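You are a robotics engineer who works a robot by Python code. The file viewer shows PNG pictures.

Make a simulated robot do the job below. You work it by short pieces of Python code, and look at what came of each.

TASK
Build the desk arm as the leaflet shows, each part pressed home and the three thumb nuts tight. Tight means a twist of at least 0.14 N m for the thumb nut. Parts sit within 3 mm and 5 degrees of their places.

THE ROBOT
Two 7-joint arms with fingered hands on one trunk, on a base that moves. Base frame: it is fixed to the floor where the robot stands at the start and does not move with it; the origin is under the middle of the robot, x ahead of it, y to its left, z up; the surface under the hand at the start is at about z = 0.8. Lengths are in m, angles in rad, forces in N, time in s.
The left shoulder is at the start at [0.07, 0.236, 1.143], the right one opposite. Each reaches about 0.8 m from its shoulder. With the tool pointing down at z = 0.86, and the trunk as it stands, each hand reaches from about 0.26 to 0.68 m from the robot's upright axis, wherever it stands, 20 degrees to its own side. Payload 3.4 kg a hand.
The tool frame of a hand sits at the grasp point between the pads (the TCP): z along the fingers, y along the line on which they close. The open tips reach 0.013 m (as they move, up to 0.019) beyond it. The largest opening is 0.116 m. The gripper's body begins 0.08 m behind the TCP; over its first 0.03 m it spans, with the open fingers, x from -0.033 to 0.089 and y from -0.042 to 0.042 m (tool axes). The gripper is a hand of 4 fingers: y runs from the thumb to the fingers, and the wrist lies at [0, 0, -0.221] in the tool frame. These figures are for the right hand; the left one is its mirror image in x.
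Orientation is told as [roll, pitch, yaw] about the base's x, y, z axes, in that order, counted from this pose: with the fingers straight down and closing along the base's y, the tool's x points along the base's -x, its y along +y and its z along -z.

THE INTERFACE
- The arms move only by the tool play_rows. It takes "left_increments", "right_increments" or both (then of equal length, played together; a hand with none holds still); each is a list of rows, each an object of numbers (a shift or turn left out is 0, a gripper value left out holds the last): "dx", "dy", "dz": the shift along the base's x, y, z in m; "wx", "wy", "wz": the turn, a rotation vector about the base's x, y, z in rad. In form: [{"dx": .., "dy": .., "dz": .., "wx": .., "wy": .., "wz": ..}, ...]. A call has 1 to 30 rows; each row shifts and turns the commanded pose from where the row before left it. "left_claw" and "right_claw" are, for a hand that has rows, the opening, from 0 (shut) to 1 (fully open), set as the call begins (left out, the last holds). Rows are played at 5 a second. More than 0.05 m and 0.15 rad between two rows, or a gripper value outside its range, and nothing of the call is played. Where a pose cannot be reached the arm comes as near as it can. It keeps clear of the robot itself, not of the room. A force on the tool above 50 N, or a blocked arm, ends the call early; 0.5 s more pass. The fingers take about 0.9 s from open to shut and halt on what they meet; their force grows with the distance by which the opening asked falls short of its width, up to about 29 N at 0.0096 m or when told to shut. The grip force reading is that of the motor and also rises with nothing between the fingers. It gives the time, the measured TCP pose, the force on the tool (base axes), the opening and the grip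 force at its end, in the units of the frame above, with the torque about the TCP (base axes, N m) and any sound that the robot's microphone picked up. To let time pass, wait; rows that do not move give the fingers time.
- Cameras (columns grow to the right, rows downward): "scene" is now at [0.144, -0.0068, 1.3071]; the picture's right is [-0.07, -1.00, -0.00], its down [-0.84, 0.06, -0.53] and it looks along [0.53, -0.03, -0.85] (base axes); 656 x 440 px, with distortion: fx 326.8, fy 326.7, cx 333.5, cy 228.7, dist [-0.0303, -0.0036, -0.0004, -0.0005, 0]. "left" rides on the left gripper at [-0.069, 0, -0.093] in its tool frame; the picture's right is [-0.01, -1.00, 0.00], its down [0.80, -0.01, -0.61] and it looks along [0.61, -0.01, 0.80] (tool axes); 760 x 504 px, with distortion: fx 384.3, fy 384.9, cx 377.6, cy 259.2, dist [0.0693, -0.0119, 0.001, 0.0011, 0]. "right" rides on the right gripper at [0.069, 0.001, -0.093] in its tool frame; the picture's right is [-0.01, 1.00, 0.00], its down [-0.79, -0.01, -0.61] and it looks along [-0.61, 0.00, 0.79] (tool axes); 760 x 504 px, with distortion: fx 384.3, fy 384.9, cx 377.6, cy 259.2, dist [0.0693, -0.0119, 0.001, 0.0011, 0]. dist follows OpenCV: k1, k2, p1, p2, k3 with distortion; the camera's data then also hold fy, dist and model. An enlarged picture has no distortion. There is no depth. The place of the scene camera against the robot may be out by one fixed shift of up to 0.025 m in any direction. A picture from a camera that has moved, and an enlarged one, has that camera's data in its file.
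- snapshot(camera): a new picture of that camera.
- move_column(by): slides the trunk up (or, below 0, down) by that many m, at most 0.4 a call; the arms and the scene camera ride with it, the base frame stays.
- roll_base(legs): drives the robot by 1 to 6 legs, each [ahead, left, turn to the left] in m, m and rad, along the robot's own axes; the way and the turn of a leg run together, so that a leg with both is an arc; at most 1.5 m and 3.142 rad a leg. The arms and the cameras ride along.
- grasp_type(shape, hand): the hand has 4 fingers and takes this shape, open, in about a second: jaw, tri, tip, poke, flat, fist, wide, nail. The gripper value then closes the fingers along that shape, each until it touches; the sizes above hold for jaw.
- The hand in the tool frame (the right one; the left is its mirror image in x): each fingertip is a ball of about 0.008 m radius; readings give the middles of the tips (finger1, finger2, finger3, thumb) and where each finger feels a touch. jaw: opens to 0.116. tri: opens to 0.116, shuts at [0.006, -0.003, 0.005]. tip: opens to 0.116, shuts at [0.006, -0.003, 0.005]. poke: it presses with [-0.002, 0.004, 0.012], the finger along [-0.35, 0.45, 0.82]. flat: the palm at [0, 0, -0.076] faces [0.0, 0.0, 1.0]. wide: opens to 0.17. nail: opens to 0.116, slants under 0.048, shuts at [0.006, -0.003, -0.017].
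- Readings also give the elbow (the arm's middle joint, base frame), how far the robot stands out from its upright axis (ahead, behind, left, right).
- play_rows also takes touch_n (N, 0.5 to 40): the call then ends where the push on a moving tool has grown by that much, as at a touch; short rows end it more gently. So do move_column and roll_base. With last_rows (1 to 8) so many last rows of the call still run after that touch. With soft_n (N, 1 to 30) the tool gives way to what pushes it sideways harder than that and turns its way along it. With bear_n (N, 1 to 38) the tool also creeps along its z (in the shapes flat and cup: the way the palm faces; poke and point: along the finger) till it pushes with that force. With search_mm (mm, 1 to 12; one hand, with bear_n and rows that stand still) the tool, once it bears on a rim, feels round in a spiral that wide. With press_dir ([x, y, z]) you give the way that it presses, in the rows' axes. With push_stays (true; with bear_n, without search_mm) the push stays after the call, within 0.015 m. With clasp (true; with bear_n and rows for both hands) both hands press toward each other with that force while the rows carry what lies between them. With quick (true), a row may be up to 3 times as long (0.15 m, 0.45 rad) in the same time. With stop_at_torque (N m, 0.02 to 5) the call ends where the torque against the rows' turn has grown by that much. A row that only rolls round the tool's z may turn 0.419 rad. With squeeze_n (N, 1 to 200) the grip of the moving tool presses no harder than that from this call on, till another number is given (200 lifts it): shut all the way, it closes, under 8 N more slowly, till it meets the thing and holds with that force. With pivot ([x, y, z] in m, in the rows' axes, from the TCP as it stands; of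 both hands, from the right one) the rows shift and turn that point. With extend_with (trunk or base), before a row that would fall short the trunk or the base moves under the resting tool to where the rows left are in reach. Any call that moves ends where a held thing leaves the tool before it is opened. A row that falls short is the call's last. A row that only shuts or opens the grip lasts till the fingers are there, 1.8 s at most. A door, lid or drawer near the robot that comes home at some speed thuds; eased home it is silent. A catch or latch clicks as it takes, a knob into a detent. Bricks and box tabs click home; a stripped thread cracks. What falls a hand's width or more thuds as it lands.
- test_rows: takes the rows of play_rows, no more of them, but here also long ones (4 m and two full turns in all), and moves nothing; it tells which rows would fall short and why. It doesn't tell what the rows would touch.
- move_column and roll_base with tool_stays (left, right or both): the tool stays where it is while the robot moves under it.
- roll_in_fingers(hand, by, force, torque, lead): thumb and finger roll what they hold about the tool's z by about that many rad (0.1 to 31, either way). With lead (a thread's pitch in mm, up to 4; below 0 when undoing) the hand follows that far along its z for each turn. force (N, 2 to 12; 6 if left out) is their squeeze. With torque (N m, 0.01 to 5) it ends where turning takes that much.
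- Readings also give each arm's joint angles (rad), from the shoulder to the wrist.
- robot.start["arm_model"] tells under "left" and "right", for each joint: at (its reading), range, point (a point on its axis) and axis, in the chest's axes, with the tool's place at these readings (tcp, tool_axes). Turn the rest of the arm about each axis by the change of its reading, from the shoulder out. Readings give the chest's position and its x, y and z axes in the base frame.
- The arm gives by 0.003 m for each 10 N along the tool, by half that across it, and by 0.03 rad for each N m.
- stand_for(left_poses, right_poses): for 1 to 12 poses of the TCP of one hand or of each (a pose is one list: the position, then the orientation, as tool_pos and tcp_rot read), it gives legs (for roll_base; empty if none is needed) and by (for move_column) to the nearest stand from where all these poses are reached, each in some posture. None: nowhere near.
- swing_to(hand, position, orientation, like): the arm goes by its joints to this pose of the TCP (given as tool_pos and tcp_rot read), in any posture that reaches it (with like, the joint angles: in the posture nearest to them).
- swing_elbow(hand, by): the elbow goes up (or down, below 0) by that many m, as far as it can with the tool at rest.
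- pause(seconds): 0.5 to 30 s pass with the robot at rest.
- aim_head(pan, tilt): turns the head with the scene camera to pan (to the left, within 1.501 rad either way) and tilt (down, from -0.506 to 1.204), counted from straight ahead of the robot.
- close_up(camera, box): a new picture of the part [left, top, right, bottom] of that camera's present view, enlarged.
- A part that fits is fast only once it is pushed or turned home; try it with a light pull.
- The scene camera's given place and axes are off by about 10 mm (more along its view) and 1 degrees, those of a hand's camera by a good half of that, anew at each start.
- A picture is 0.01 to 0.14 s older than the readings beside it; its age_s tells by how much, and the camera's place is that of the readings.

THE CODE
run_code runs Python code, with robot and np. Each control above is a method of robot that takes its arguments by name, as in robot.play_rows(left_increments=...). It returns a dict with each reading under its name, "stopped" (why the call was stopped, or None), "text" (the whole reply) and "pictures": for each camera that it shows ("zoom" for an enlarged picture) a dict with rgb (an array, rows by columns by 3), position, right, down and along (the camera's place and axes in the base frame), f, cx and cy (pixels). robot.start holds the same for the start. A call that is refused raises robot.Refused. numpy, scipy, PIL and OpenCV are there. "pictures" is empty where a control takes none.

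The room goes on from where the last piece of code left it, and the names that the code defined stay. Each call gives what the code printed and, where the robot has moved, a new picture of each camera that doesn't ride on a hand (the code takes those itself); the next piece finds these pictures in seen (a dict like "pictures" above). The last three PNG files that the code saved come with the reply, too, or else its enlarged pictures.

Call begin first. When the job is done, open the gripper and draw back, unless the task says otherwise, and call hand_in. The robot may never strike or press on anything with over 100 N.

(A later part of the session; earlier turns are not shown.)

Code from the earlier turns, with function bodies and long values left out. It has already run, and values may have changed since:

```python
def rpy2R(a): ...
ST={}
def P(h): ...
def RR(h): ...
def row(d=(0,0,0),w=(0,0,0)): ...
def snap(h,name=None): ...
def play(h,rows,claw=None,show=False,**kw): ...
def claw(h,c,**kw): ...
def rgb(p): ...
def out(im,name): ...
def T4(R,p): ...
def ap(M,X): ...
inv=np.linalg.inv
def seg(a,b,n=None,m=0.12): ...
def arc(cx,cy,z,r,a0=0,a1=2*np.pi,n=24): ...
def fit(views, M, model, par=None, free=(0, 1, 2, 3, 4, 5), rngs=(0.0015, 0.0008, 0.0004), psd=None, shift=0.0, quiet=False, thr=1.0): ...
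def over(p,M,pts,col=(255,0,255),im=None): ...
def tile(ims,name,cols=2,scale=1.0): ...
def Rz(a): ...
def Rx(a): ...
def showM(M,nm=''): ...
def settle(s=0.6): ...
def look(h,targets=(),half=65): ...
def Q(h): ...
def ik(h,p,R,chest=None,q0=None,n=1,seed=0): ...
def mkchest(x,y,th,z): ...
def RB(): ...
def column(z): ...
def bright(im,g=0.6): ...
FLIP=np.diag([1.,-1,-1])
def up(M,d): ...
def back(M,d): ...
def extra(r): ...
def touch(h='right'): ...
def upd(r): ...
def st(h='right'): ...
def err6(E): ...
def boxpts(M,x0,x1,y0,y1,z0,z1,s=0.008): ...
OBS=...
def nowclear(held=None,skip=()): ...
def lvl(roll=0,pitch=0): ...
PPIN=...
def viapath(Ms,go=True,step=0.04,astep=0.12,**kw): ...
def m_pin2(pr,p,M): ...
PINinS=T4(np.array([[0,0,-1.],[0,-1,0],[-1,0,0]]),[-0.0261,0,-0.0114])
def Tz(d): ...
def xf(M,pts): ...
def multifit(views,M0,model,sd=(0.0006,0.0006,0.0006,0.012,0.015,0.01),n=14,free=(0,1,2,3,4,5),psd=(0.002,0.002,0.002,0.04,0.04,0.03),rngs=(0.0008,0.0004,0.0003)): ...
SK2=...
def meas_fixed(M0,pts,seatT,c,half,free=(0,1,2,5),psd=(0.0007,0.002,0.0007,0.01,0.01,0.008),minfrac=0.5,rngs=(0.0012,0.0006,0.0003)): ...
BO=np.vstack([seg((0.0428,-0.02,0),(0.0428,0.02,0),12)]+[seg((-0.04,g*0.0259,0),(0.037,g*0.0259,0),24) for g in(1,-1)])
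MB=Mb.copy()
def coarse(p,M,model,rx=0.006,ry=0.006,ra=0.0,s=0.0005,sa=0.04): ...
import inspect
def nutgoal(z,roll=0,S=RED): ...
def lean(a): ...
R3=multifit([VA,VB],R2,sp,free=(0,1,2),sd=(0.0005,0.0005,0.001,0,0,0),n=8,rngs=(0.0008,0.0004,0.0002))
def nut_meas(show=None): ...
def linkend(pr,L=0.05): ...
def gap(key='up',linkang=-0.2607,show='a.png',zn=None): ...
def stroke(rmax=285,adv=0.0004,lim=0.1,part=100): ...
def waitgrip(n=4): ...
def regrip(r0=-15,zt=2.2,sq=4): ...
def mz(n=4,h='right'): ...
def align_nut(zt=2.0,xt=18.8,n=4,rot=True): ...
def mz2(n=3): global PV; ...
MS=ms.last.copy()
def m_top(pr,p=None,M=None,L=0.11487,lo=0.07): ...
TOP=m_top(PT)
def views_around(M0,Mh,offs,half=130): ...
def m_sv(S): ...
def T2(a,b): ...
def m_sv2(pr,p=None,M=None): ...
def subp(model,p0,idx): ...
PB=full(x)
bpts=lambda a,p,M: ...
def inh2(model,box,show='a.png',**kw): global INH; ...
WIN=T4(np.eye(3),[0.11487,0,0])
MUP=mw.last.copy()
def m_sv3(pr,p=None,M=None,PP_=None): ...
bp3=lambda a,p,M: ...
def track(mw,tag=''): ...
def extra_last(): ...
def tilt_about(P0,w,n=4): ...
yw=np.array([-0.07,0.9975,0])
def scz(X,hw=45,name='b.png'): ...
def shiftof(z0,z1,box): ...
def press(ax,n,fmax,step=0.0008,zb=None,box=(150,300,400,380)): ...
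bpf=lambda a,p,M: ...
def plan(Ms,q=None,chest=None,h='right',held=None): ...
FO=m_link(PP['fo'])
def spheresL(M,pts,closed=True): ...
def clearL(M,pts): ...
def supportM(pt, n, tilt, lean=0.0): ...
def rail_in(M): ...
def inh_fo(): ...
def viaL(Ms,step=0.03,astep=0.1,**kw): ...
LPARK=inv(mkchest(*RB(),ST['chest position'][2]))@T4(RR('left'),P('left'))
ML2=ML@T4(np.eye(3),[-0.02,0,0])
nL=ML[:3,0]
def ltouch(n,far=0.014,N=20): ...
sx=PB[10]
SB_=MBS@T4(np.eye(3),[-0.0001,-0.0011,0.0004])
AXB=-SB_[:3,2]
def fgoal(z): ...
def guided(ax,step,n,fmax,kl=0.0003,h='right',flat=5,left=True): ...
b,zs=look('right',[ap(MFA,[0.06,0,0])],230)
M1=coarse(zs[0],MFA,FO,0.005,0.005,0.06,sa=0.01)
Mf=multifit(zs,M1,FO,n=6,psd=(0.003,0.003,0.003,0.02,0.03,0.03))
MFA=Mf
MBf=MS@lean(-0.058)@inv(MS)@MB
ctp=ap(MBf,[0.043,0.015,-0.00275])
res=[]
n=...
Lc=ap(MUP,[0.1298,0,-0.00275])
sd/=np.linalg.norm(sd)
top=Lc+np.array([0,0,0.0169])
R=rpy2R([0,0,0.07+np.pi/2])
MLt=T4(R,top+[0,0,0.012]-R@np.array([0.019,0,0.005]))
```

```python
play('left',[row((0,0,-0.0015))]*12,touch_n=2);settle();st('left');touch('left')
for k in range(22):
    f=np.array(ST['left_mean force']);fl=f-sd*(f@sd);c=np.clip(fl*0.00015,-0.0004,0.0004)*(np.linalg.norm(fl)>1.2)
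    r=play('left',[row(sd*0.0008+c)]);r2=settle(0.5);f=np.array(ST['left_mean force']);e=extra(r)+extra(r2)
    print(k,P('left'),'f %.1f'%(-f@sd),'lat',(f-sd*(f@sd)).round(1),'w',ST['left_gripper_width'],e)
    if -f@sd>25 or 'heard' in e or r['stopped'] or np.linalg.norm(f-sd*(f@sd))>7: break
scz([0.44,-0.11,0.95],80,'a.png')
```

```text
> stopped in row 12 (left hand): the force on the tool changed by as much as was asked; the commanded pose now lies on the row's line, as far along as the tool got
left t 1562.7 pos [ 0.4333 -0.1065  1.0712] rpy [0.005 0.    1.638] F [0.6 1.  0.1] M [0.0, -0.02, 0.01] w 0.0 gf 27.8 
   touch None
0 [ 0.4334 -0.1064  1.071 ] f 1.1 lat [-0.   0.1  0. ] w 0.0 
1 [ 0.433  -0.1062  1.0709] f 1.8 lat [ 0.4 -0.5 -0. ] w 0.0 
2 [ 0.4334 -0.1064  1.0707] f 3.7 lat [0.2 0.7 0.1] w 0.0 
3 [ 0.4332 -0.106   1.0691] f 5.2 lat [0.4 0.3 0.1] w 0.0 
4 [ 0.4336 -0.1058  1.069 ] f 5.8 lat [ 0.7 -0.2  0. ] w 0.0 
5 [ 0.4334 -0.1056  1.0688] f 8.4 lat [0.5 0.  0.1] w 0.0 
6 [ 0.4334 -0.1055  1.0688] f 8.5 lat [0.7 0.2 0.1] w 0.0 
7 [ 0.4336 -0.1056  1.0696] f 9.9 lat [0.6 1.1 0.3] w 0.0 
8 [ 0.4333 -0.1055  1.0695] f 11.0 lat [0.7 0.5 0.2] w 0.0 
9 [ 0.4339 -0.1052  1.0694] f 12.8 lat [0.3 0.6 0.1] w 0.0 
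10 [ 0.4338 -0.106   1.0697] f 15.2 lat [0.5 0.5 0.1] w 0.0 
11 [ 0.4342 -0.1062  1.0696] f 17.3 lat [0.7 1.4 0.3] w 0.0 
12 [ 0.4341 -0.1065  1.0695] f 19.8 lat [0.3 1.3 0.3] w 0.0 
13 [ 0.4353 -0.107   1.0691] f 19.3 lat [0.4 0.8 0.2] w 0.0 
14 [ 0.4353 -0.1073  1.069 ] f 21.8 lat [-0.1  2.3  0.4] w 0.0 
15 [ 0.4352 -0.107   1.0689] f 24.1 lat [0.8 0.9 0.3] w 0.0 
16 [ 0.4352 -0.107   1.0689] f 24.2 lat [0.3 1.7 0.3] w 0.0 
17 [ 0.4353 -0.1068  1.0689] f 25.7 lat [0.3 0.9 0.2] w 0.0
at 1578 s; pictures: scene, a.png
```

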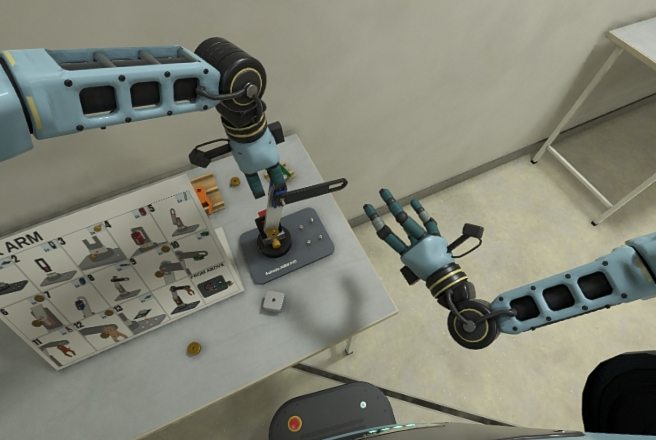

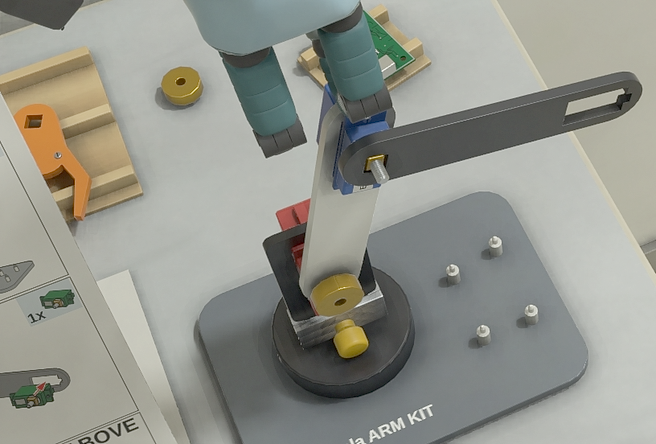

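```python
play('left',[row(-sd*0.0008)]*2)
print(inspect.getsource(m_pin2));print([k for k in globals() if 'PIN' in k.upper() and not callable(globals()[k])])
claw('right',0.0,squeeze_n=20)
Rp=lvl(0,0.35);ph=ap(MS,[-0.033,0,-0.013])
Mp=T4(Rp,ph-MS[:3,0]*0.03-Rp@np.array([-0.019,0,0.0148]))
plan([up(Mp,0.06)@Tz(-0.02),Mp])
viapath([T4(lvl(0,0.2),[0.33,-0.16,0.97]),up(Mp,0.02)],step=0.025,astep=0.12,touch_n=4)
b,zs=look('right',[ap(MS,[-0.015,0,-0.008])],75);out(bright(over(zs[0],MS,SK2)),'a.png');out(bright(rgb(b)),'b.png');print(ST['left_mean force'])
```

```text
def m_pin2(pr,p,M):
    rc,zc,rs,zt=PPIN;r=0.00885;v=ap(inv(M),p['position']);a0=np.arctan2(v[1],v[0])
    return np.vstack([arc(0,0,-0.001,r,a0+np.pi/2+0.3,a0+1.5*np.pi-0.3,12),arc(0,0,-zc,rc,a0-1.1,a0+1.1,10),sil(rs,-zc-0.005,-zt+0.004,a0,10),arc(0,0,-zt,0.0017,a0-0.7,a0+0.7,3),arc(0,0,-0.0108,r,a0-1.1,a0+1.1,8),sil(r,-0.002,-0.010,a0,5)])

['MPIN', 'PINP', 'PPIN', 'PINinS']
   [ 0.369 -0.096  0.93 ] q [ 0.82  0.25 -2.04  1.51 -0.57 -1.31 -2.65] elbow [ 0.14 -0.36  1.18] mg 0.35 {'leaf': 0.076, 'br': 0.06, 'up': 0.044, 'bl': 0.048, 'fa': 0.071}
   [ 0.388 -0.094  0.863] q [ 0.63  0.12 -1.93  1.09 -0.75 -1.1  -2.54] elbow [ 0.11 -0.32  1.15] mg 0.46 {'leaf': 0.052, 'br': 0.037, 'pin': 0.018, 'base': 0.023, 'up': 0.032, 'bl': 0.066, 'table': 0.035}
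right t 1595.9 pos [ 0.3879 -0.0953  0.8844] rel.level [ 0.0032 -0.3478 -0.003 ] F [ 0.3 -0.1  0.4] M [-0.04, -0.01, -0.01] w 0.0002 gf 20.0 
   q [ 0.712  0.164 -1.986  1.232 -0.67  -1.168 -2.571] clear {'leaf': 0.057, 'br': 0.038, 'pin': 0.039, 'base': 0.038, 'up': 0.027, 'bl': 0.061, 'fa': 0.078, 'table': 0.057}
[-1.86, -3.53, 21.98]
at 1596 s; pictures: scene, a.png, b.png
```

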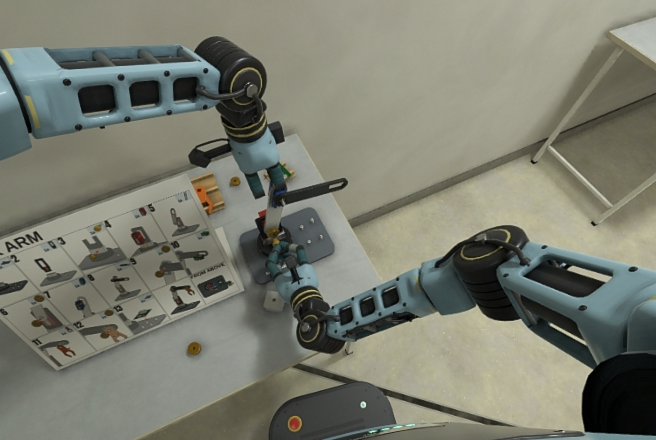

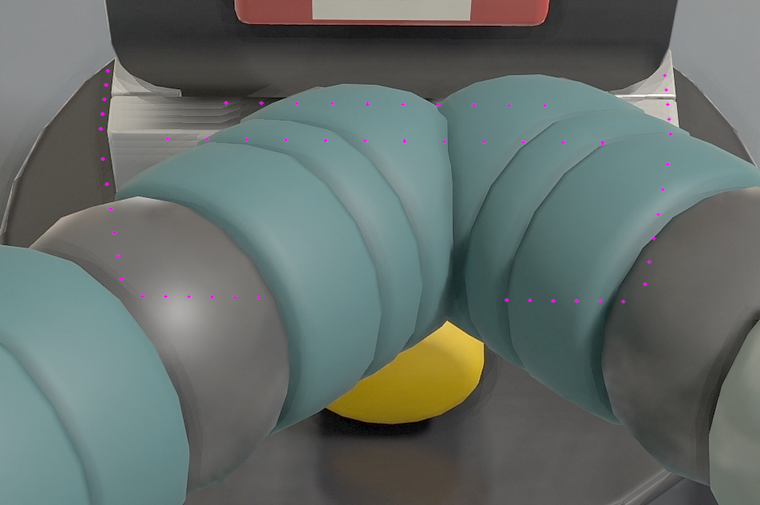

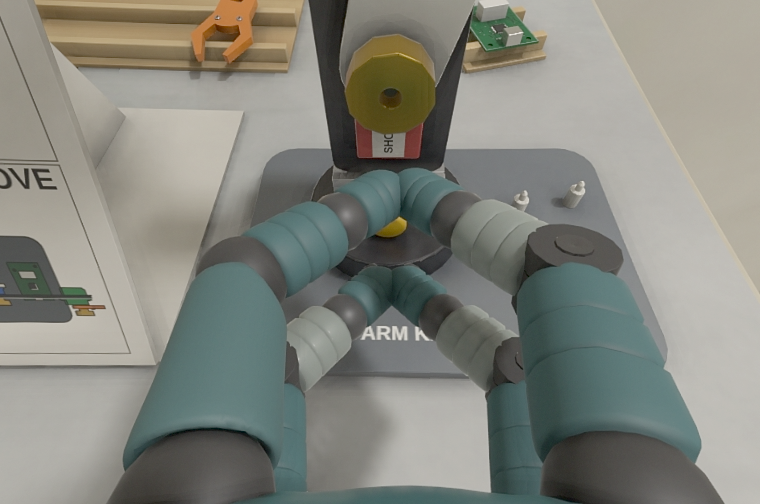

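```python
print(PINinS,PPIN)
ph=ap(MS@PINinS,[0,0,0]);print(ph)
AXS=MS[:3,0].copy()
Mp=T4(Rp,ph+[0,-0.0005,0.0015]-AXS*0.008-Rp@np.array([-0.019,0,0.0135]))
plan([Mp])
viapath([Mp@Tz(-0.006),Mp],step=0.008,touch_n=3)
ZBC=[0.44,-0.07,0.81];zb0=scz(ZBC,45,'a.png')
```

```text
[[ 0.      0.     -1.     -0.0261]
 [ 0.     -1.      0.      0.    ]
 [-1.      0.      0.     -0.0114]
 [ 0.      0.      0.      1.    ]] [0.0058 0.0179 0.0029 0.0396]
[ 0.432  -0.0911  0.842 ]
   [ 0.418 -0.093  0.866] q [ 0.68  0.07 -1.94  1.   -0.71 -1.03 -2.5 ] elbow [ 0.12 -0.31  1.16] mg 0.47 {'leaf': 0.04, 'br': 0.008, 'pin': 0.029, 'base': 0.007, 'up': 0.01, 'bl': 0.039, 'fa': 0.061, 'table': 0.037}
right t 1598.5 pos [ 0.4176 -0.0907  0.8644] rel.level [-0.0028 -0.3558  0.0037] F [ 0.4  0.2 -0.1] M [-0.02, 0.0, 0.03] w 0.0002 gf 20.3 
   q [ 0.693  0.059 -1.972  1.002 -0.677 -1.054 -2.498] clear {'leaf': 0.036, 'br': 0.009, 'pin': 0.028, 'base': 0.008, 'up': 0.011, 'bl': 0.041, 'fa': 0.063, 'table': 0.038}
at 1599 s; pictures: scene, a.png
```

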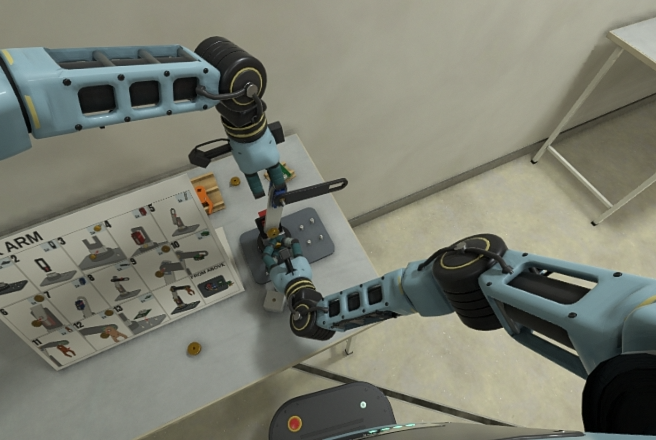

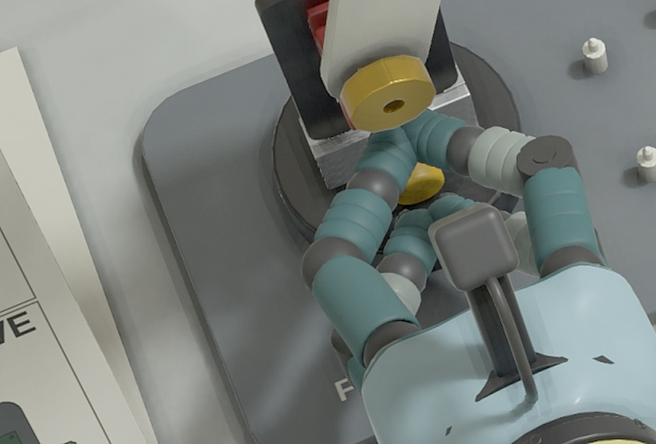

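```python
tilt_about(P('right')+RR('right')@np.array([-0.019,0,0.01]),yw*-0.1,3);nowclear()
play('right',[row(AXS*0.001)]*14,touch_n=2.5);settle();st()
for k in range(20):
    r=play('right',[row(AXS*0.0008)]);r2=settle(0.5);f=np.array(ST['right_mean force']);e=extra(r)+extra(r2);R=RR('right')
    sh=shiftof(zb0,scz(ZBC,45,None),(130,70,260,200))
    print(k,'along %.1f'%(P('right')@AXS*1000),'f %.1f'%(-f@AXS),f,'My %.2f'%(R.T@np.array(ST['right_moment']))[1],sh,'L',ST['left_mean force'],e)
    if -f@AXS>21 or 'heard' in e or r['stopped'] or np.linalg.norm(sh[0])>1.0: break
scz(ZBC,45,'a.png')
```

```text
q [ 0.649  0.009 -2.009  0.876 -0.798 -1.101 -2.372] clear {'leaf': 0.037, 'br': 0.013, 'pin': 0.021, 'base': 0.008, 'up': 0.011, 'bl': 0.055, 'fa': 0.076, 'table': 0.038}
  > stopped in row 10 (right hand): the force on the tool changed by as much as was asked; the commanded pose now lies on the row's line, as far along as the tool got
right t 1603.5 pos [ 0.4233 -0.0907  0.8631] rel.level [-0.0028 -0.2538  0.0034] F [-3.1 -2.1  1.5] M [-0.02, 0.02, 0.01] w 0.0002 gf 19.7 
0 along 416.4 f 4.6 [-4.51 -1.38  2.32] My -0.01 (array([ 0., -0.,  0.]), 1.0) L [0.11, -0.43, 3.03] 
1 along 416.4 f 4.8 [-4.74 -0.88  2.84] My -0.05 (array([-0.1, -0. ,  0. ]), 1.0) L [-0.03, -0.4, 3.0] 
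2 along 416.5 f 7.8 [-7.68 -2.68  3.46] My -0.09 (array([-0.2,  0.1,  0. ]), 1.0) L [0.23, -0.12, 3.12] 
3 along 416.5 f 11.0 [-10.73  -4.51   3.95] My -0.07 (array([0.2, 0.2, 0. ]), 1.0) L [0.28, -0.32, 2.51] 
4 along 416.5 f 11.1 [-10.81  -4.77   4.23] My -0.06 (array([0.2, 0.1, 0. ]), 1.0) L [0.04, -0.51, 2.85] 
5 along 416.6 f 13.2 [-12.94  -4.29   4.05] My -0.08 (array([-0. ,  0.2,  0. ]), 1.0) L [0.11, -0.11, 2.81] 
6 along 416.7 f 16.5 [-16.22  -5.14   4.52] My -0.08 (array([-0.1, -0. ,  0. ]), 1.0) L [0.73, 0.33, 1.99] 
7 along 416.8 f 18.0 [-17.66  -5.23   5.03] My -0.08 (array([ 0.1, -0.1,  0. ]), 1.0) L [1.26, 0.28, 2.51] 
8 along 416.8 f 18.3 [-18.01  -4.82   4.62] My -0.07 (array([ 0.2, -0.1,  0. ]), 1.0) L [0.79, 0.48, 2.34] 
9 along 416.8 f 19.1 [-18.69  -6.14   4.68] My -0.09 (array([0.2, 0. , 0. ]), 1.0) L [1.1, 0.42, 2.39] 
10 along 416.3 f 18.9 [-18.55  -5.76   4.36] My 0.02 (array([1., 0., 0.]), 1.0) L [1.76, 0.57, 2.19] 
11 along 418.8 f 16.8 [-16.6   -2.91   1.01] My 0.09 (array([3.4, 0.3, 0. ]), 1.0) L [2.08, 0.28, 3.06]
at 1615 s; pictures: scene, a.png
```

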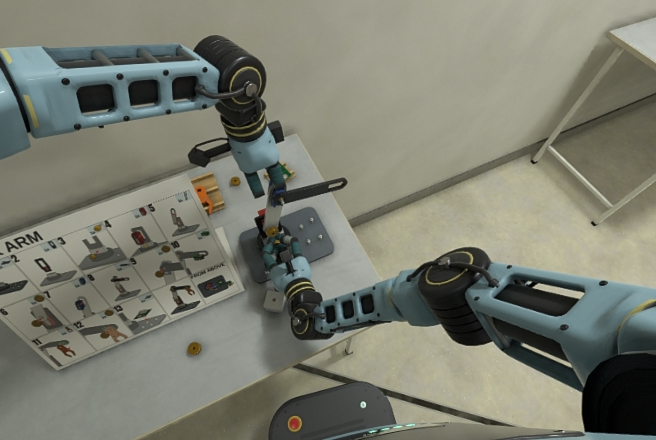

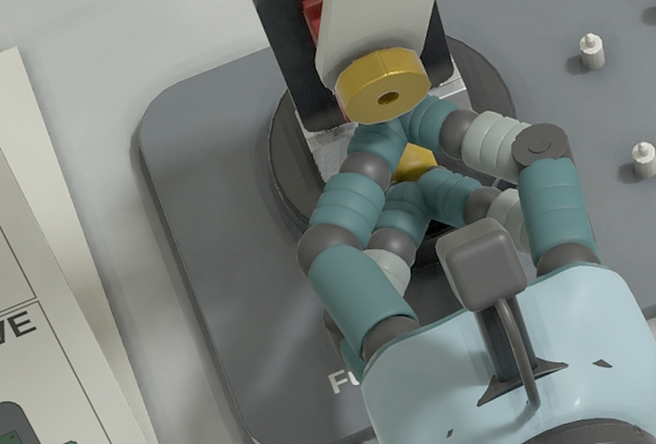

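```python
play('right',[row(-AXS*0.002)]*7);settle();st();st('left')
tilt_about(P('right')+RR('right')@np.array([-0.019,0,0.01]),yw*-0.12,3);nowclear()
play('left',[row((0,0,0.001))]*3);settle();st('left')
out(bright(rgb(snap('left'))),'b.png');scz([0.44,-0.11,0.95],80,'a.png')
```

```text
right t 1617.3 pos [ 0.4201 -0.0904  0.864 ] rel.level [-0.0048 -0.2538  0.0044] F [-0.2 -0.4 -0.1] M [0.02, 0.01, 0.0] w 0.0002 gf 19.3 
left t 1617.3 pos [ 0.4345 -0.1049  1.068 ] rpy [0.002 0.02  1.637] F [0.8 0.  3.8] M [-0.09, -0.01, -0.02] w 0.0 gf 28.6 
   q [ 0.578 -0.091 -2.051  0.649 -0.922 -1.152 -2.217] clear {'leaf': 0.036, 'br': 0.016, 'pin': 0.012, 'base': 0.006, 'up': 0.013, 'bl': 0.07, 'table': 0.028}
left t 1621.5 pos [ 0.4346 -0.1062  1.0712] rpy [0.004 0.017 1.639] F [ 0.7 -0.4  0.6] M [-0.04, 0.03, 0.0] w 0.0 gf 27.6
at 1621 s; pictures: scene, b.png, a.png
```

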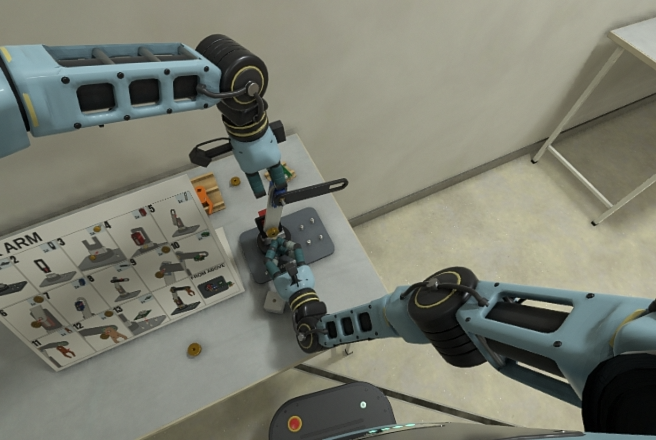

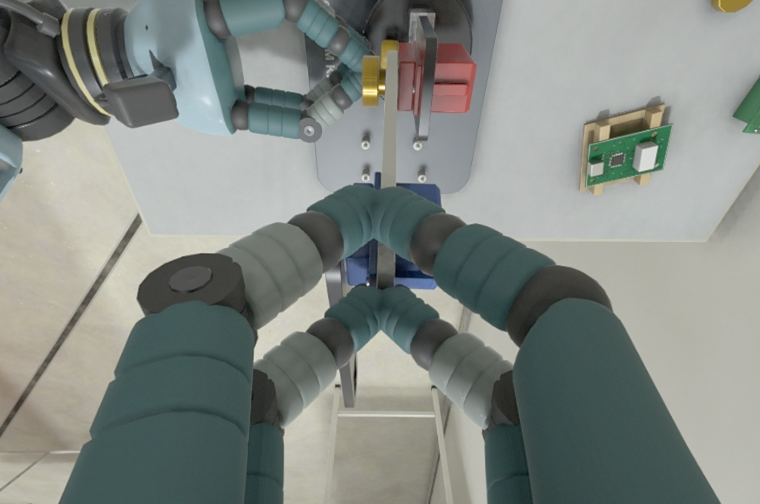

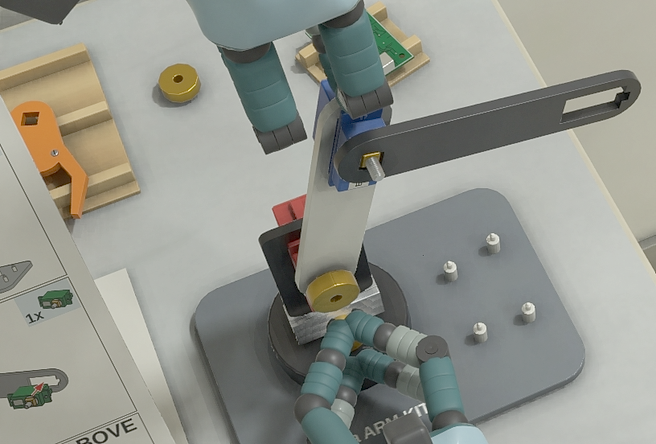

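```python
play('left',[row(AXS*0.0025)])
r=play('left',[row()]*20,bear_n=20,press_dir=[float(v) for v in sd],push_stays=True);settle();st('left')
zb0=scz(ZBC,45,None)
play('right',[row(AXS*0.001)]*14,touch_n=2.5);settle();st()
for k in range(22):
    r=play('right',[row(AXS*0.0009)]);r2=settle(0.5);f=np.array(ST['right_mean force']);e=extra(r)+extra(r2);R=RR('right')
    sh=shiftof(zb0,scz(ZBC,45,None),(130,70,260,200))
    print(k,'along %.1f'%(P('right')@AXS*1000),'f %.1f'%(-f@AXS),f,'My %.2f'%(R.T@np.array(ST['right_moment']))[1],sh,'L',ST['left_mean force'],e)
    if -f@AXS>22 or 'heard' in e or r['stopped'] or np.linalg.norm(sh[0])>0.8: break
scz(ZBC,45,'a.png')
```

```text
left t 1626.8 pos [ 0.4384 -0.1058  1.0682] rpy [0.003 0.034 1.634] F [-2.5 -2.4 21.2] M [-0.41, 0.07, -0.03] w 0.0 gf 27.9 
  > stopped in row 12 (right hand): the force on the tool changed by as much as was asked; the commanded pose now lies on the row's line, as far along as the tool got
right t 1630.4 pos [ 0.424  -0.0903  0.8658] rel.level [-0.0018 -0.1347  0.0036] F [ 0.1  0.1 -0.4] M [0.03, -0.04, -0.01] w 0.0002 gf 19.6 
0 along 417.5 f 1.9 [-1.85 -0.35  0.39] My -0.08 (array([ 0.,  0., -0.]), 1.0) L [-2.35, -1.72, 19.43] 
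1 along 417.5 f 3.0 [-2.99 -0.84 -0.11] My -0.03 (array([-0., -0., -0.]), 1.0) L [-2.08, -1.6, 19.0] 
2 along 417.5 f 6.5 [-6.34 -2.32  2.46] My -0.06 (array([ 0.2,  0.1, -0. ]), 1.0) L [-1.95, -1.53, 19.73] 
3 along 417.5 f 8.2 [-8.06 -2.72  3.92] My -0.13 (array([ 0., -0., -0.]), 1.0) L [-1.53, -1.73, 19.32] 
4 along 417.5 f 9.9 [-9.73 -2.47  2.43] My -0.16 (array([-0.1,  0.2, -0. ]), 1.0) L [-1.69, -1.86, 18.96] 
5 along 417.5 f 10.0 [-9.86 -2.03  2.12] My -0.23 (array([-0.1,  0.1, -0. ]), 1.0) L [-1.43, -1.39, 18.85] 
6 along 417.5 f 10.2 [-10.06  -2.28   2.32] My -0.18 (array([-0.2,  0.1, -0. ]), 1.0) L [-1.36, -2.02, 19.03] 
7 along 417.5 f 10.3 [-10.23  -1.77   2.51] My -0.20 (array([-0.2,  0.1, -0. ]), 1.0) L [-1.1, -1.31, 19.12] 
8 along 417.5 f 10.3 [-10.19  -1.99   2.1 ] My -0.18 (array([-0.1,  0.1, -0. ]), 1.0) L [-1.39, -1.99, 18.77] 
9 along 417.5 f 10.1 [-9.98 -2.19  2.29] My -0.18 (array([-0.1,  0.1, -0. ]), 1.0) L [-1.21, -1.28, 19.02] 
10 along 417.5 f 10.4 [-10.31  -2.31   2.26] My -0.18 (array([-0.1,  0.1, -0. ]), 1.0) L [-1.25, -1.61, 19.23] 
11 along 417.5 f 10.0 [-9.87 -2.31  2.48] My -0.18 (array([-0.1,  0.1, -0. ]), 1.0) L [-1.5, -1.82, 19.05] 
12 along 417.5 f 10.2 [-10.12  -1.99   2.38] My -0.17 (array([-0.1,  0.1, -0. ]), 1.0) L [-1.23, -1.79, 19.11] 
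13 along 417.5 f 10.2 [-10.09  -2.49   2.3 ] My -0.15 (array([-0.1,  0.1, -0. ]), 1.0) L [-1.45, -1.67, 18.61] 
14 along 417.5 f 10.2 [-10.1   -2.13   2.42] My -0.16 (array([-0.1,  0.1, -0. ]), 1.0) L [-1.66, -1.84, 19.0] 
15 along 417.5 f 10.2 [-10.11  -2.22   2.13] My -0.17 (array([-0.1,  0.1, -0. ]), 1.0) L [-1.34, -1.71, 18.95] 
16 along 417.5 f 9.9 [-9.73 -2.37  2.34] My -0.15 (array([-0.1,  0.1, -0. ]), 1.0) L [-1.22, -1.91, 18.83] 
17 along 417.5 f 10.1 [-10.01  -2.18   2.25] My -0.14 (array([-0.1,  0.1, -0. ]), 1.0) L [-1.31, -1.69, 19.03] 
18 along 417.5 f 10.0 [-9.91 -2.23  2.  ] My -0.18 (array([-0.1,  0.1, -0. ]), 1.0) L [-1.03, -1.7, 19.04] 
19 along 417.5 f 10.2 [-10.03  -2.72   2.13] My -0.18 (array([-0.1,  0.1, -0. ]), 1.0) L [-1.17, -1.91, 19.09] 
20 along 417.5 f 10.3 [-10.19  -2.     2.5 ] My -0.17 (array([-0.1,  0.1, -0. ]), 1.0) L [-1.65, -1.75, 18.9] 
21 along 417.5 f 10.1 [-10.    -2.43   2.26] My -0.13 (array([-0.1,  0.1, -0. ]), 1.0) L [-1.58, -2.04, 19.26]
at 1650 s; pictures: scene, a.png
```

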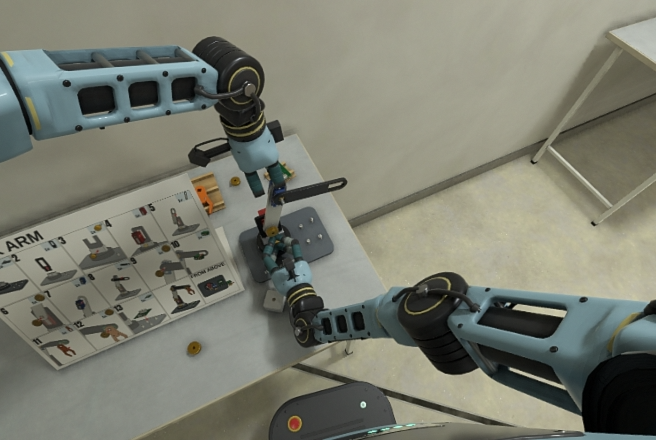

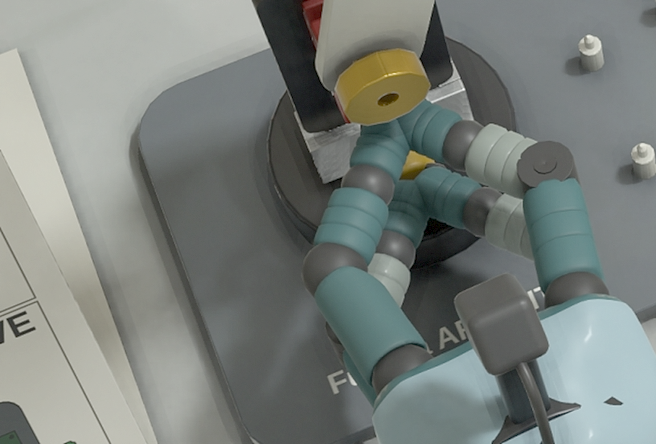

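```python
print(Q('right'),ST['chest position'])
play('right',[row(-AXS*0.002)]*14);settle();st();print(Q('right'),ST['left_mean force'])
```

```text
[ 0.569 -0.147 -2.051  0.532 -0.93  -1.105 -2.178] [-0.0807, -0.0488, 1.3745]
right t 1653.9 pos [ 0.401  -0.0903  0.8646] rel.level [-0.0058 -0.1288 -0.0009] F [0.2 0.1 0. ] M [0.01, -0.03, -0.02] w 0.0002 gf 20.1 
[ 0.565 -0.066 -2.047  0.7   -0.932 -1.19  -2.241] [-2.46, -2.35, 20.59]
at 1654 s; pictures: scene
```

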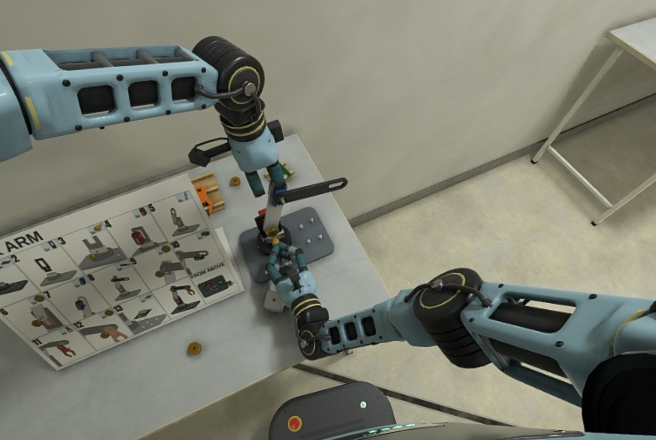

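```python
play('left',[row(-sd*0.002)]*6);settle();st('left')
r=upd(robot.move_column(by=-0.05,tool_stays='both'));print(extra(r));st();st('left');nowclear()
play('left',[row((0,0,-0.001))]*8,touch_n=2)
r=play('left',[row()]*20,bear_n=20,press_dir=[float(v) for v in sd],push_stays=True);settle();st('left')
play('right',[row(AXS*0.003)]*6+[row(AXS*0.001)]*10,touch_n=2.5);settle();st()
zb0=scz(ZBC,45,None)
for k in range(16):
    r=play('right',[row(AXS*0.0009)]);r2=settle(0.5);f=np.array(ST['right_mean force']);e=extra(r)+extra(r2);R=RR('right')
    sh=shiftof(zb0,scz(ZBC,45,None),(130,70,260,200))
    print(k,'along %.1f'%(P('right')@AXS*1000),'f %.1f'%(-f@AXS),f,'My %.2f'%(R.T@np.array(ST['right_moment']))[1],sh,'L',ST['left_mean force'],e)
    if -f@AXS>21 or 'heard' in e or r['stopped'] or np.linalg.norm(sh[0])>0.8: break
scz(ZBC,45,'a.png')
```

```text
left t 1656.2 pos [ 0.4369 -0.1055  1.0698] rpy [0.004 0.019 1.635] F [-0.6  0.2 -0.6] M [0.03, -0.02, -0.03] w 0.0 gf 27.5 

right t 1657.5 pos [ 0.4027 -0.0903  0.8633] rel.level [-0.0018 -0.1328 -0.0011] F [ 0.   0.3 -0.8] M [-0.01, -0.04, 0.0] w 0.0002 gf 19.7 
left t 1657.5 pos [ 0.4369 -0.1056  1.0707] rpy [0.004 0.019 1.635] F [ 0.3 -0.3  0.6] M [0.02, 0.01, 0.02] w 0.0 gf 28.3 
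   q [ 0.681  0.106 -2.004  1.114 -0.871 -1.278 -2.449] clear {'leaf': 0.038, 'br': 0.027, 'pin': 0.011, 'base': 0.01, 'up': 0.022, 'table': 0.028}
  > stopped in row 4 (left hand): the force on the tool changed by as much as was asked; the commanded pose now lies on the row's line, as far along as the tool got
left t 1663.6 pos [ 0.4373 -0.1071  1.0671] rpy [0.001 0.034 1.635] F [-1.3 -3.  19.6] M [-0.41, 0.05, -0.09] w 0.0 gf 28.0 
  > stopped in row 13 (right hand): the force on the tool changed by as much as was asked; the commanded pose now lies on the row's line, as far along as the tool got
right t 1667.4 pos [ 0.4234 -0.0901  0.8651] rel.level [-0.0048 -0.1288 -0.0014] F [-0.2  0.8  0. ] M [0.0, -0.04, 0.01] w 0.0002 gf 19.5 
0 along 416.5 f 3.1 [-3.07 -0.52  0.25] My -0.07 (array([-0.1,  0.1,  0. ]), 1.0) L [-1.64, -1.71, 20.1] 
1 along 416.6 f 4.4 [-4.41 -0.23 -0.16] My -0.10 (array([ 0. , -0.2,  0. ]), 1.0) L [-2.03, -1.32, 19.49] 
2 along 416.6 f 5.5 [-5.42 -1.05 -0.03] My -0.10 (array([0.1, 0. , 0. ]), 1.0) L [-1.83, -1.37, 19.58] 
3 along 416.7 f 7.3 [-7.2  -1.41  0.02] My -0.14 (array([-0. , -0.1, -0. ]), 1.0) L [-1.79, -1.64, 18.59] 
4 along 416.7 f 7.0 [-6.89 -1.55  0.16] My -0.12 (array([ 0. , -0.1, -0. ]), 1.0) L [-2.09, -1.81, 18.73] 
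5 along 416.8 f 9.9 [-9.72 -2.35  0.38] My -0.16 (array([-0.1, -0.3,  0. ]), 1.0) L [-1.1, -1.61, 18.65] 
6 along 416.8 f 11.6 [-11.45  -2.55   2.87] My -0.18 (array([-0.1,  0.1,  0. ]), 1.0) L [-0.73, -1.49, 19.46] 
7 along 416.9 f 13.5 [-13.39  -2.28   0.62] My -0.22 (array([ 0. , -0.2,  0. ]), 1.0) L [-1.0, -1.76, 19.11] 
8 along 416.9 f 16.3 [-16.09  -3.18   3.31] My -0.25 (array([-0., -0.,  0.]), 1.0) L [0.49, -1.79, 18.63] 
9 along 416.9 f 15.9 [-15.69  -3.02   3.49] My -0.28 (array([-0., -0.,  0.]), 1.0) L [0.59, -1.03, 18.65] 
10 along 418.3 f 18.9 [-18.7   -4.23   2.26] My -0.32 (array([-0.2, -0.2,  0. ]), 1.0) L [0.8, -0.91, 18.38] 
11 along 418.3 f 20.4 [-20.17  -4.41   1.59] My -0.37 (array([-0.2, -0.1,  0. ]), 1.0) L [1.11, -1.3, 20.04] 
12 along 418.3 f 20.8 [-20.53  -4.61   3.56] My -0.37 (array([ 0.1, -0.2,  0. ]), 1.0) L [1.27, -1.43, 20.19] 
13 along 418.4 f 22.7 [-22.48  -4.4    1.96] My -0.41 (array([-0. , -0.2,  0. ]), 1.0) L [1.37, -1.05, 19.91]
at 1680 s; pictures: scene, a.png
```

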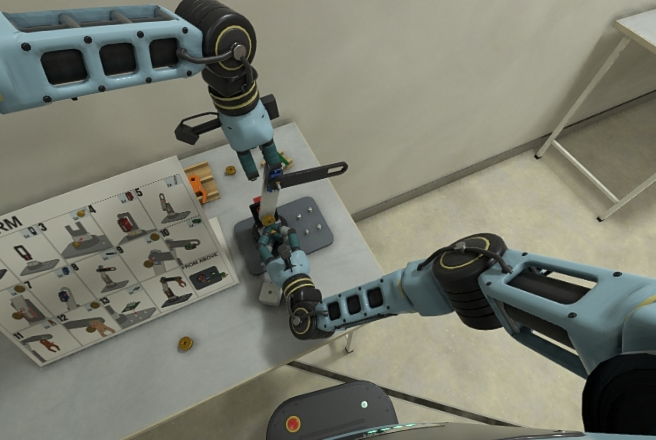

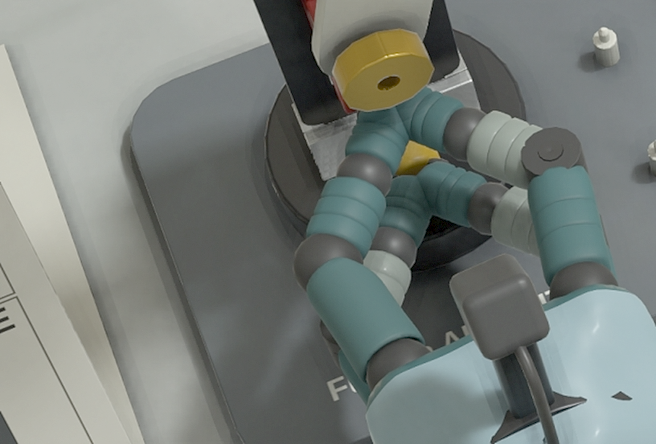

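```python
play('right',[row(-AXS*0.002)]*8+[row(-AXS*0.008+np.array([0,0,0.005]))]*6);st()
play('left',[row(-sd*0.002)]*7+[row((0,0,0.015))]*6);st('left')
column(1.38)
viaL([mkchest(*RB(),ST['chest position'][2])@LPARK],step=0.035,astep=0.14)
claw('right',0.6)
Mt=MS@R3@nutgoal(0.055)@inv(T4(FLIP,[0.019,0,0.0014]))
viapath([Mt],step=0.02)
M1=MS@T4(np.eye(3),[0.0034,0,0])
ms=meas_fixed(M1,SK2,R3,(0,0,-0.005),75,psd=(0.003,0.003,0.0007,1,1,0.02),minfrac=0.4,rngs=(0.002,0.001,0.0005,0.0003))
b,seat=ms();showM(ms.last,'socket');ms.show('a.png')
DM=ms.last@inv(MS);print(err6(inv(MS)@ms.last))
```

```text
right t 1683.4 pos [ 0.3717 -0.0926  0.8944] rel.level [-0.0018 -0.1308 -0.0008] F [0.6 0.4 0.8] M [0.03, 0.01, 0.05] w 0.0002 gf 19.9 
left t 1686.5 pos [ 0.4366 -0.1058  1.1633] rpy [0.005 0.02  1.638] F [-0.4  0.6  0.4] M [0.01, 0.03, -0.02] w 0.0 gf 28.4 
column [-0.0729, -0.049, 1.3811] None 
left t 1691.3 pos [0.3842 0.2201 1.3251] rpy [-0.009 -0.002  0.162] F [ 0.1  0.4 -0.7] M [-0.02, 0.02, -0.01] w 0.0 gf 28.6 
   qL [ 2.178  1.223 -1.751  1.843 -1.262  1.881 -0.614] {}
right t 1694.3 pos [ 0.3849 -0.0947  0.8953] rel.level [-0.0088  0.0298 -0.0002] F [ 0.4 -0.6  0.9] M [0.01, -0.02, 0.03] w 0.0692 gf 0.1 
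   q [ 0.529 -0.049 -2.053  0.71  -1.056 -1.356 -2.201] clear {'leaf': 0.057, 'br': 0.047, 'pin': 0.028, 'base': 0.045, 'up': 0.037, 'bl': 0.076, 'table': 0.029}
   good 56 of 56
socket [ 0.461  -0.0894  0.8537] euler [0.     0.     0.0706]
[ 2.99 -0.2   0.31  0.    0.    0.25]
at 1695 s; pictures: scene, a.png
```

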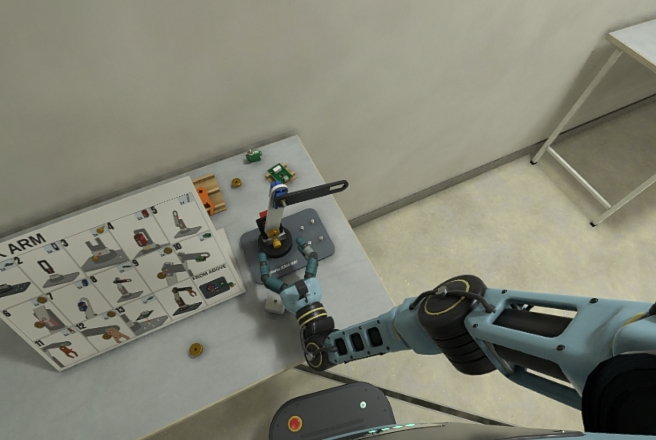

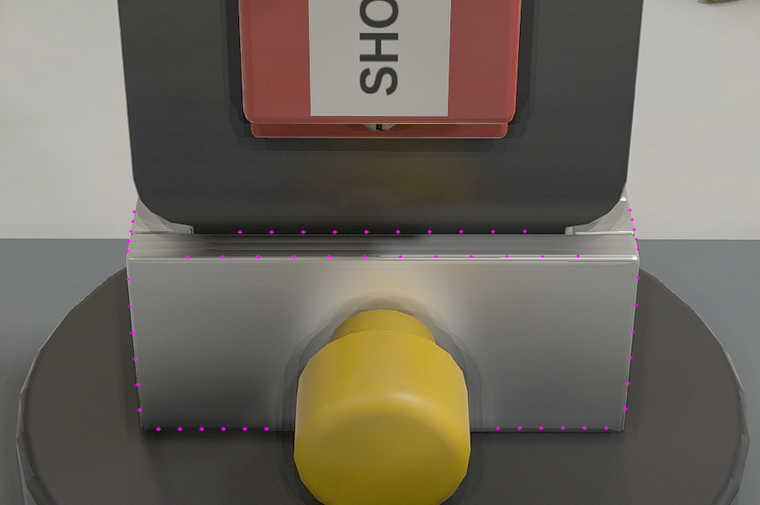

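```python
DM=T4(np.eye(3),[0,0,-0.0003])@DM
MS=DM@MS;MUP=DM@MUP;MBS=DM@SB_;MFA=DM@MFA;MB=DM@MB
for k in('br','base','up','bl','fa'): OBS[k]=ap(DM,OBS[k])
claw('right',0.8)
Sd=MBS@T4(np.eye(3),[sx,0,0.017])
Mv=T4(lvl(0,0),Sd[:3,3]-AXB*0.045-np.array([0,0,0.019]))
viapath([T4(lvl(0,0),[0.36,-0.11,0.95]),Mv],step=0.025)
VS=[]
for d in([0,0,0],[0,0.035,0],[0,-0.04,0.0]):
    viapath([T4(np.eye(3),d)@Mv],step=0.02);b,zs=look('right',[ap(MBS,[sx,-0.01,0.006])],120);VS.append(zs[0])
FinB2=T4(Rz(-(np.pi/2-0.07)),[sx,0,0.006])
FOE=FO[FO[:,0]<0.06]
def m_elbow():
    lx,la,lb=PB[4:7]
    return np.vstack([xf(FinB2,FOE),arc(sx,0,0.017,0.002,n=10),seg((lx-la,-lb,0),(lx-la,lb,0),6)]+[seg((lx-la,g*lb,0),(-0.011,g*lb,0),4) for g in(1,-1)]+[xf(inv(WIN@Tz(0.012)),TOP[(TOP[:,0]>0.140)])])
ELB=m_elbow()
M1=coarse(VS[0],MBS,ELB,0.004,0.004,0.02,sa=0.01)
M2,_=fit(VS,M1,lambda a,p,M:ELB,free=(0,1,2,3,4,5),rngs=(0.001,0.0006,0.0003),psd=[0.003,0.003,0.003,0.02,0.02,0.02],shift=0.0006);print(err6(inv(MBS)@M2))
tile([bright(over(v,Mi,ELB)) for v,Mi in zip(VS,fit.Ms)],'a.png',2)
```

```text
right t 1697.5 pos [ 0.3595 -0.1313  1.0165] rel.level [-0.004  -0.0016  0.0035] F [-0.6  0.4 -0.8] M [-0.01, -0.03, 0.04] w 0.0927 gf 0.0 
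   q [ 0.787  0.414 -2.025  1.676 -0.984 -1.497 -2.62 ] clear {'up': 0.064, 'bl': 0.033, 'fa': 0.045}
right t 1697.7 pos [ 0.36   -0.1313  1.0166] rel.level [-0.004  -0.0001 -0.0002] F [-0.1  0.7 -0.1] M [-0.01, 0.0, -0.01] w 0.0927 gf 0.1 
   q [ 0.787  0.412 -2.025  1.674 -0.986 -1.499 -2.618] clear {'up': 0.063, 'bl': 0.033, 'fa': 0.045}
right t 1699.3 pos [ 0.3601 -0.0969  1.0157] rel.level [0.005  0.0013 0.0012] F [ 0.3 -0.8 -0.1] M [0.02, 0.0, 0.01] w 0.0927 gf 0.0 
   q [ 0.754  0.311 -2.     1.607 -0.97  -1.504 -2.658] clear {'up': 0.061, 'bl': 0.03, 'fa': 0.043}
right t 1701.2 pos [ 0.3584 -0.1713  1.0156] rel.level [-0.0018  0.0062 -0.0028] F [-0.4  0.3 -1.1] M [-0.01, -0.02, 0.0] w 0.0927 gf 0.1 
   q [ 0.82   0.527 -2.059  1.733 -1.021 -1.482 -2.567] clear {'up': 0.068, 'bl': 0.038, 'fa': 0.049}
fit n 221 of 240 med mm 0.069 d [-0.0012 -0.001  -0.0018 -0.0182 -0.0083  0.0082] par mm []
[-0.7   1.52 -1.84 -1.05 -0.47 -0.11]
at 1702 s; pictures: scene, a.png
```

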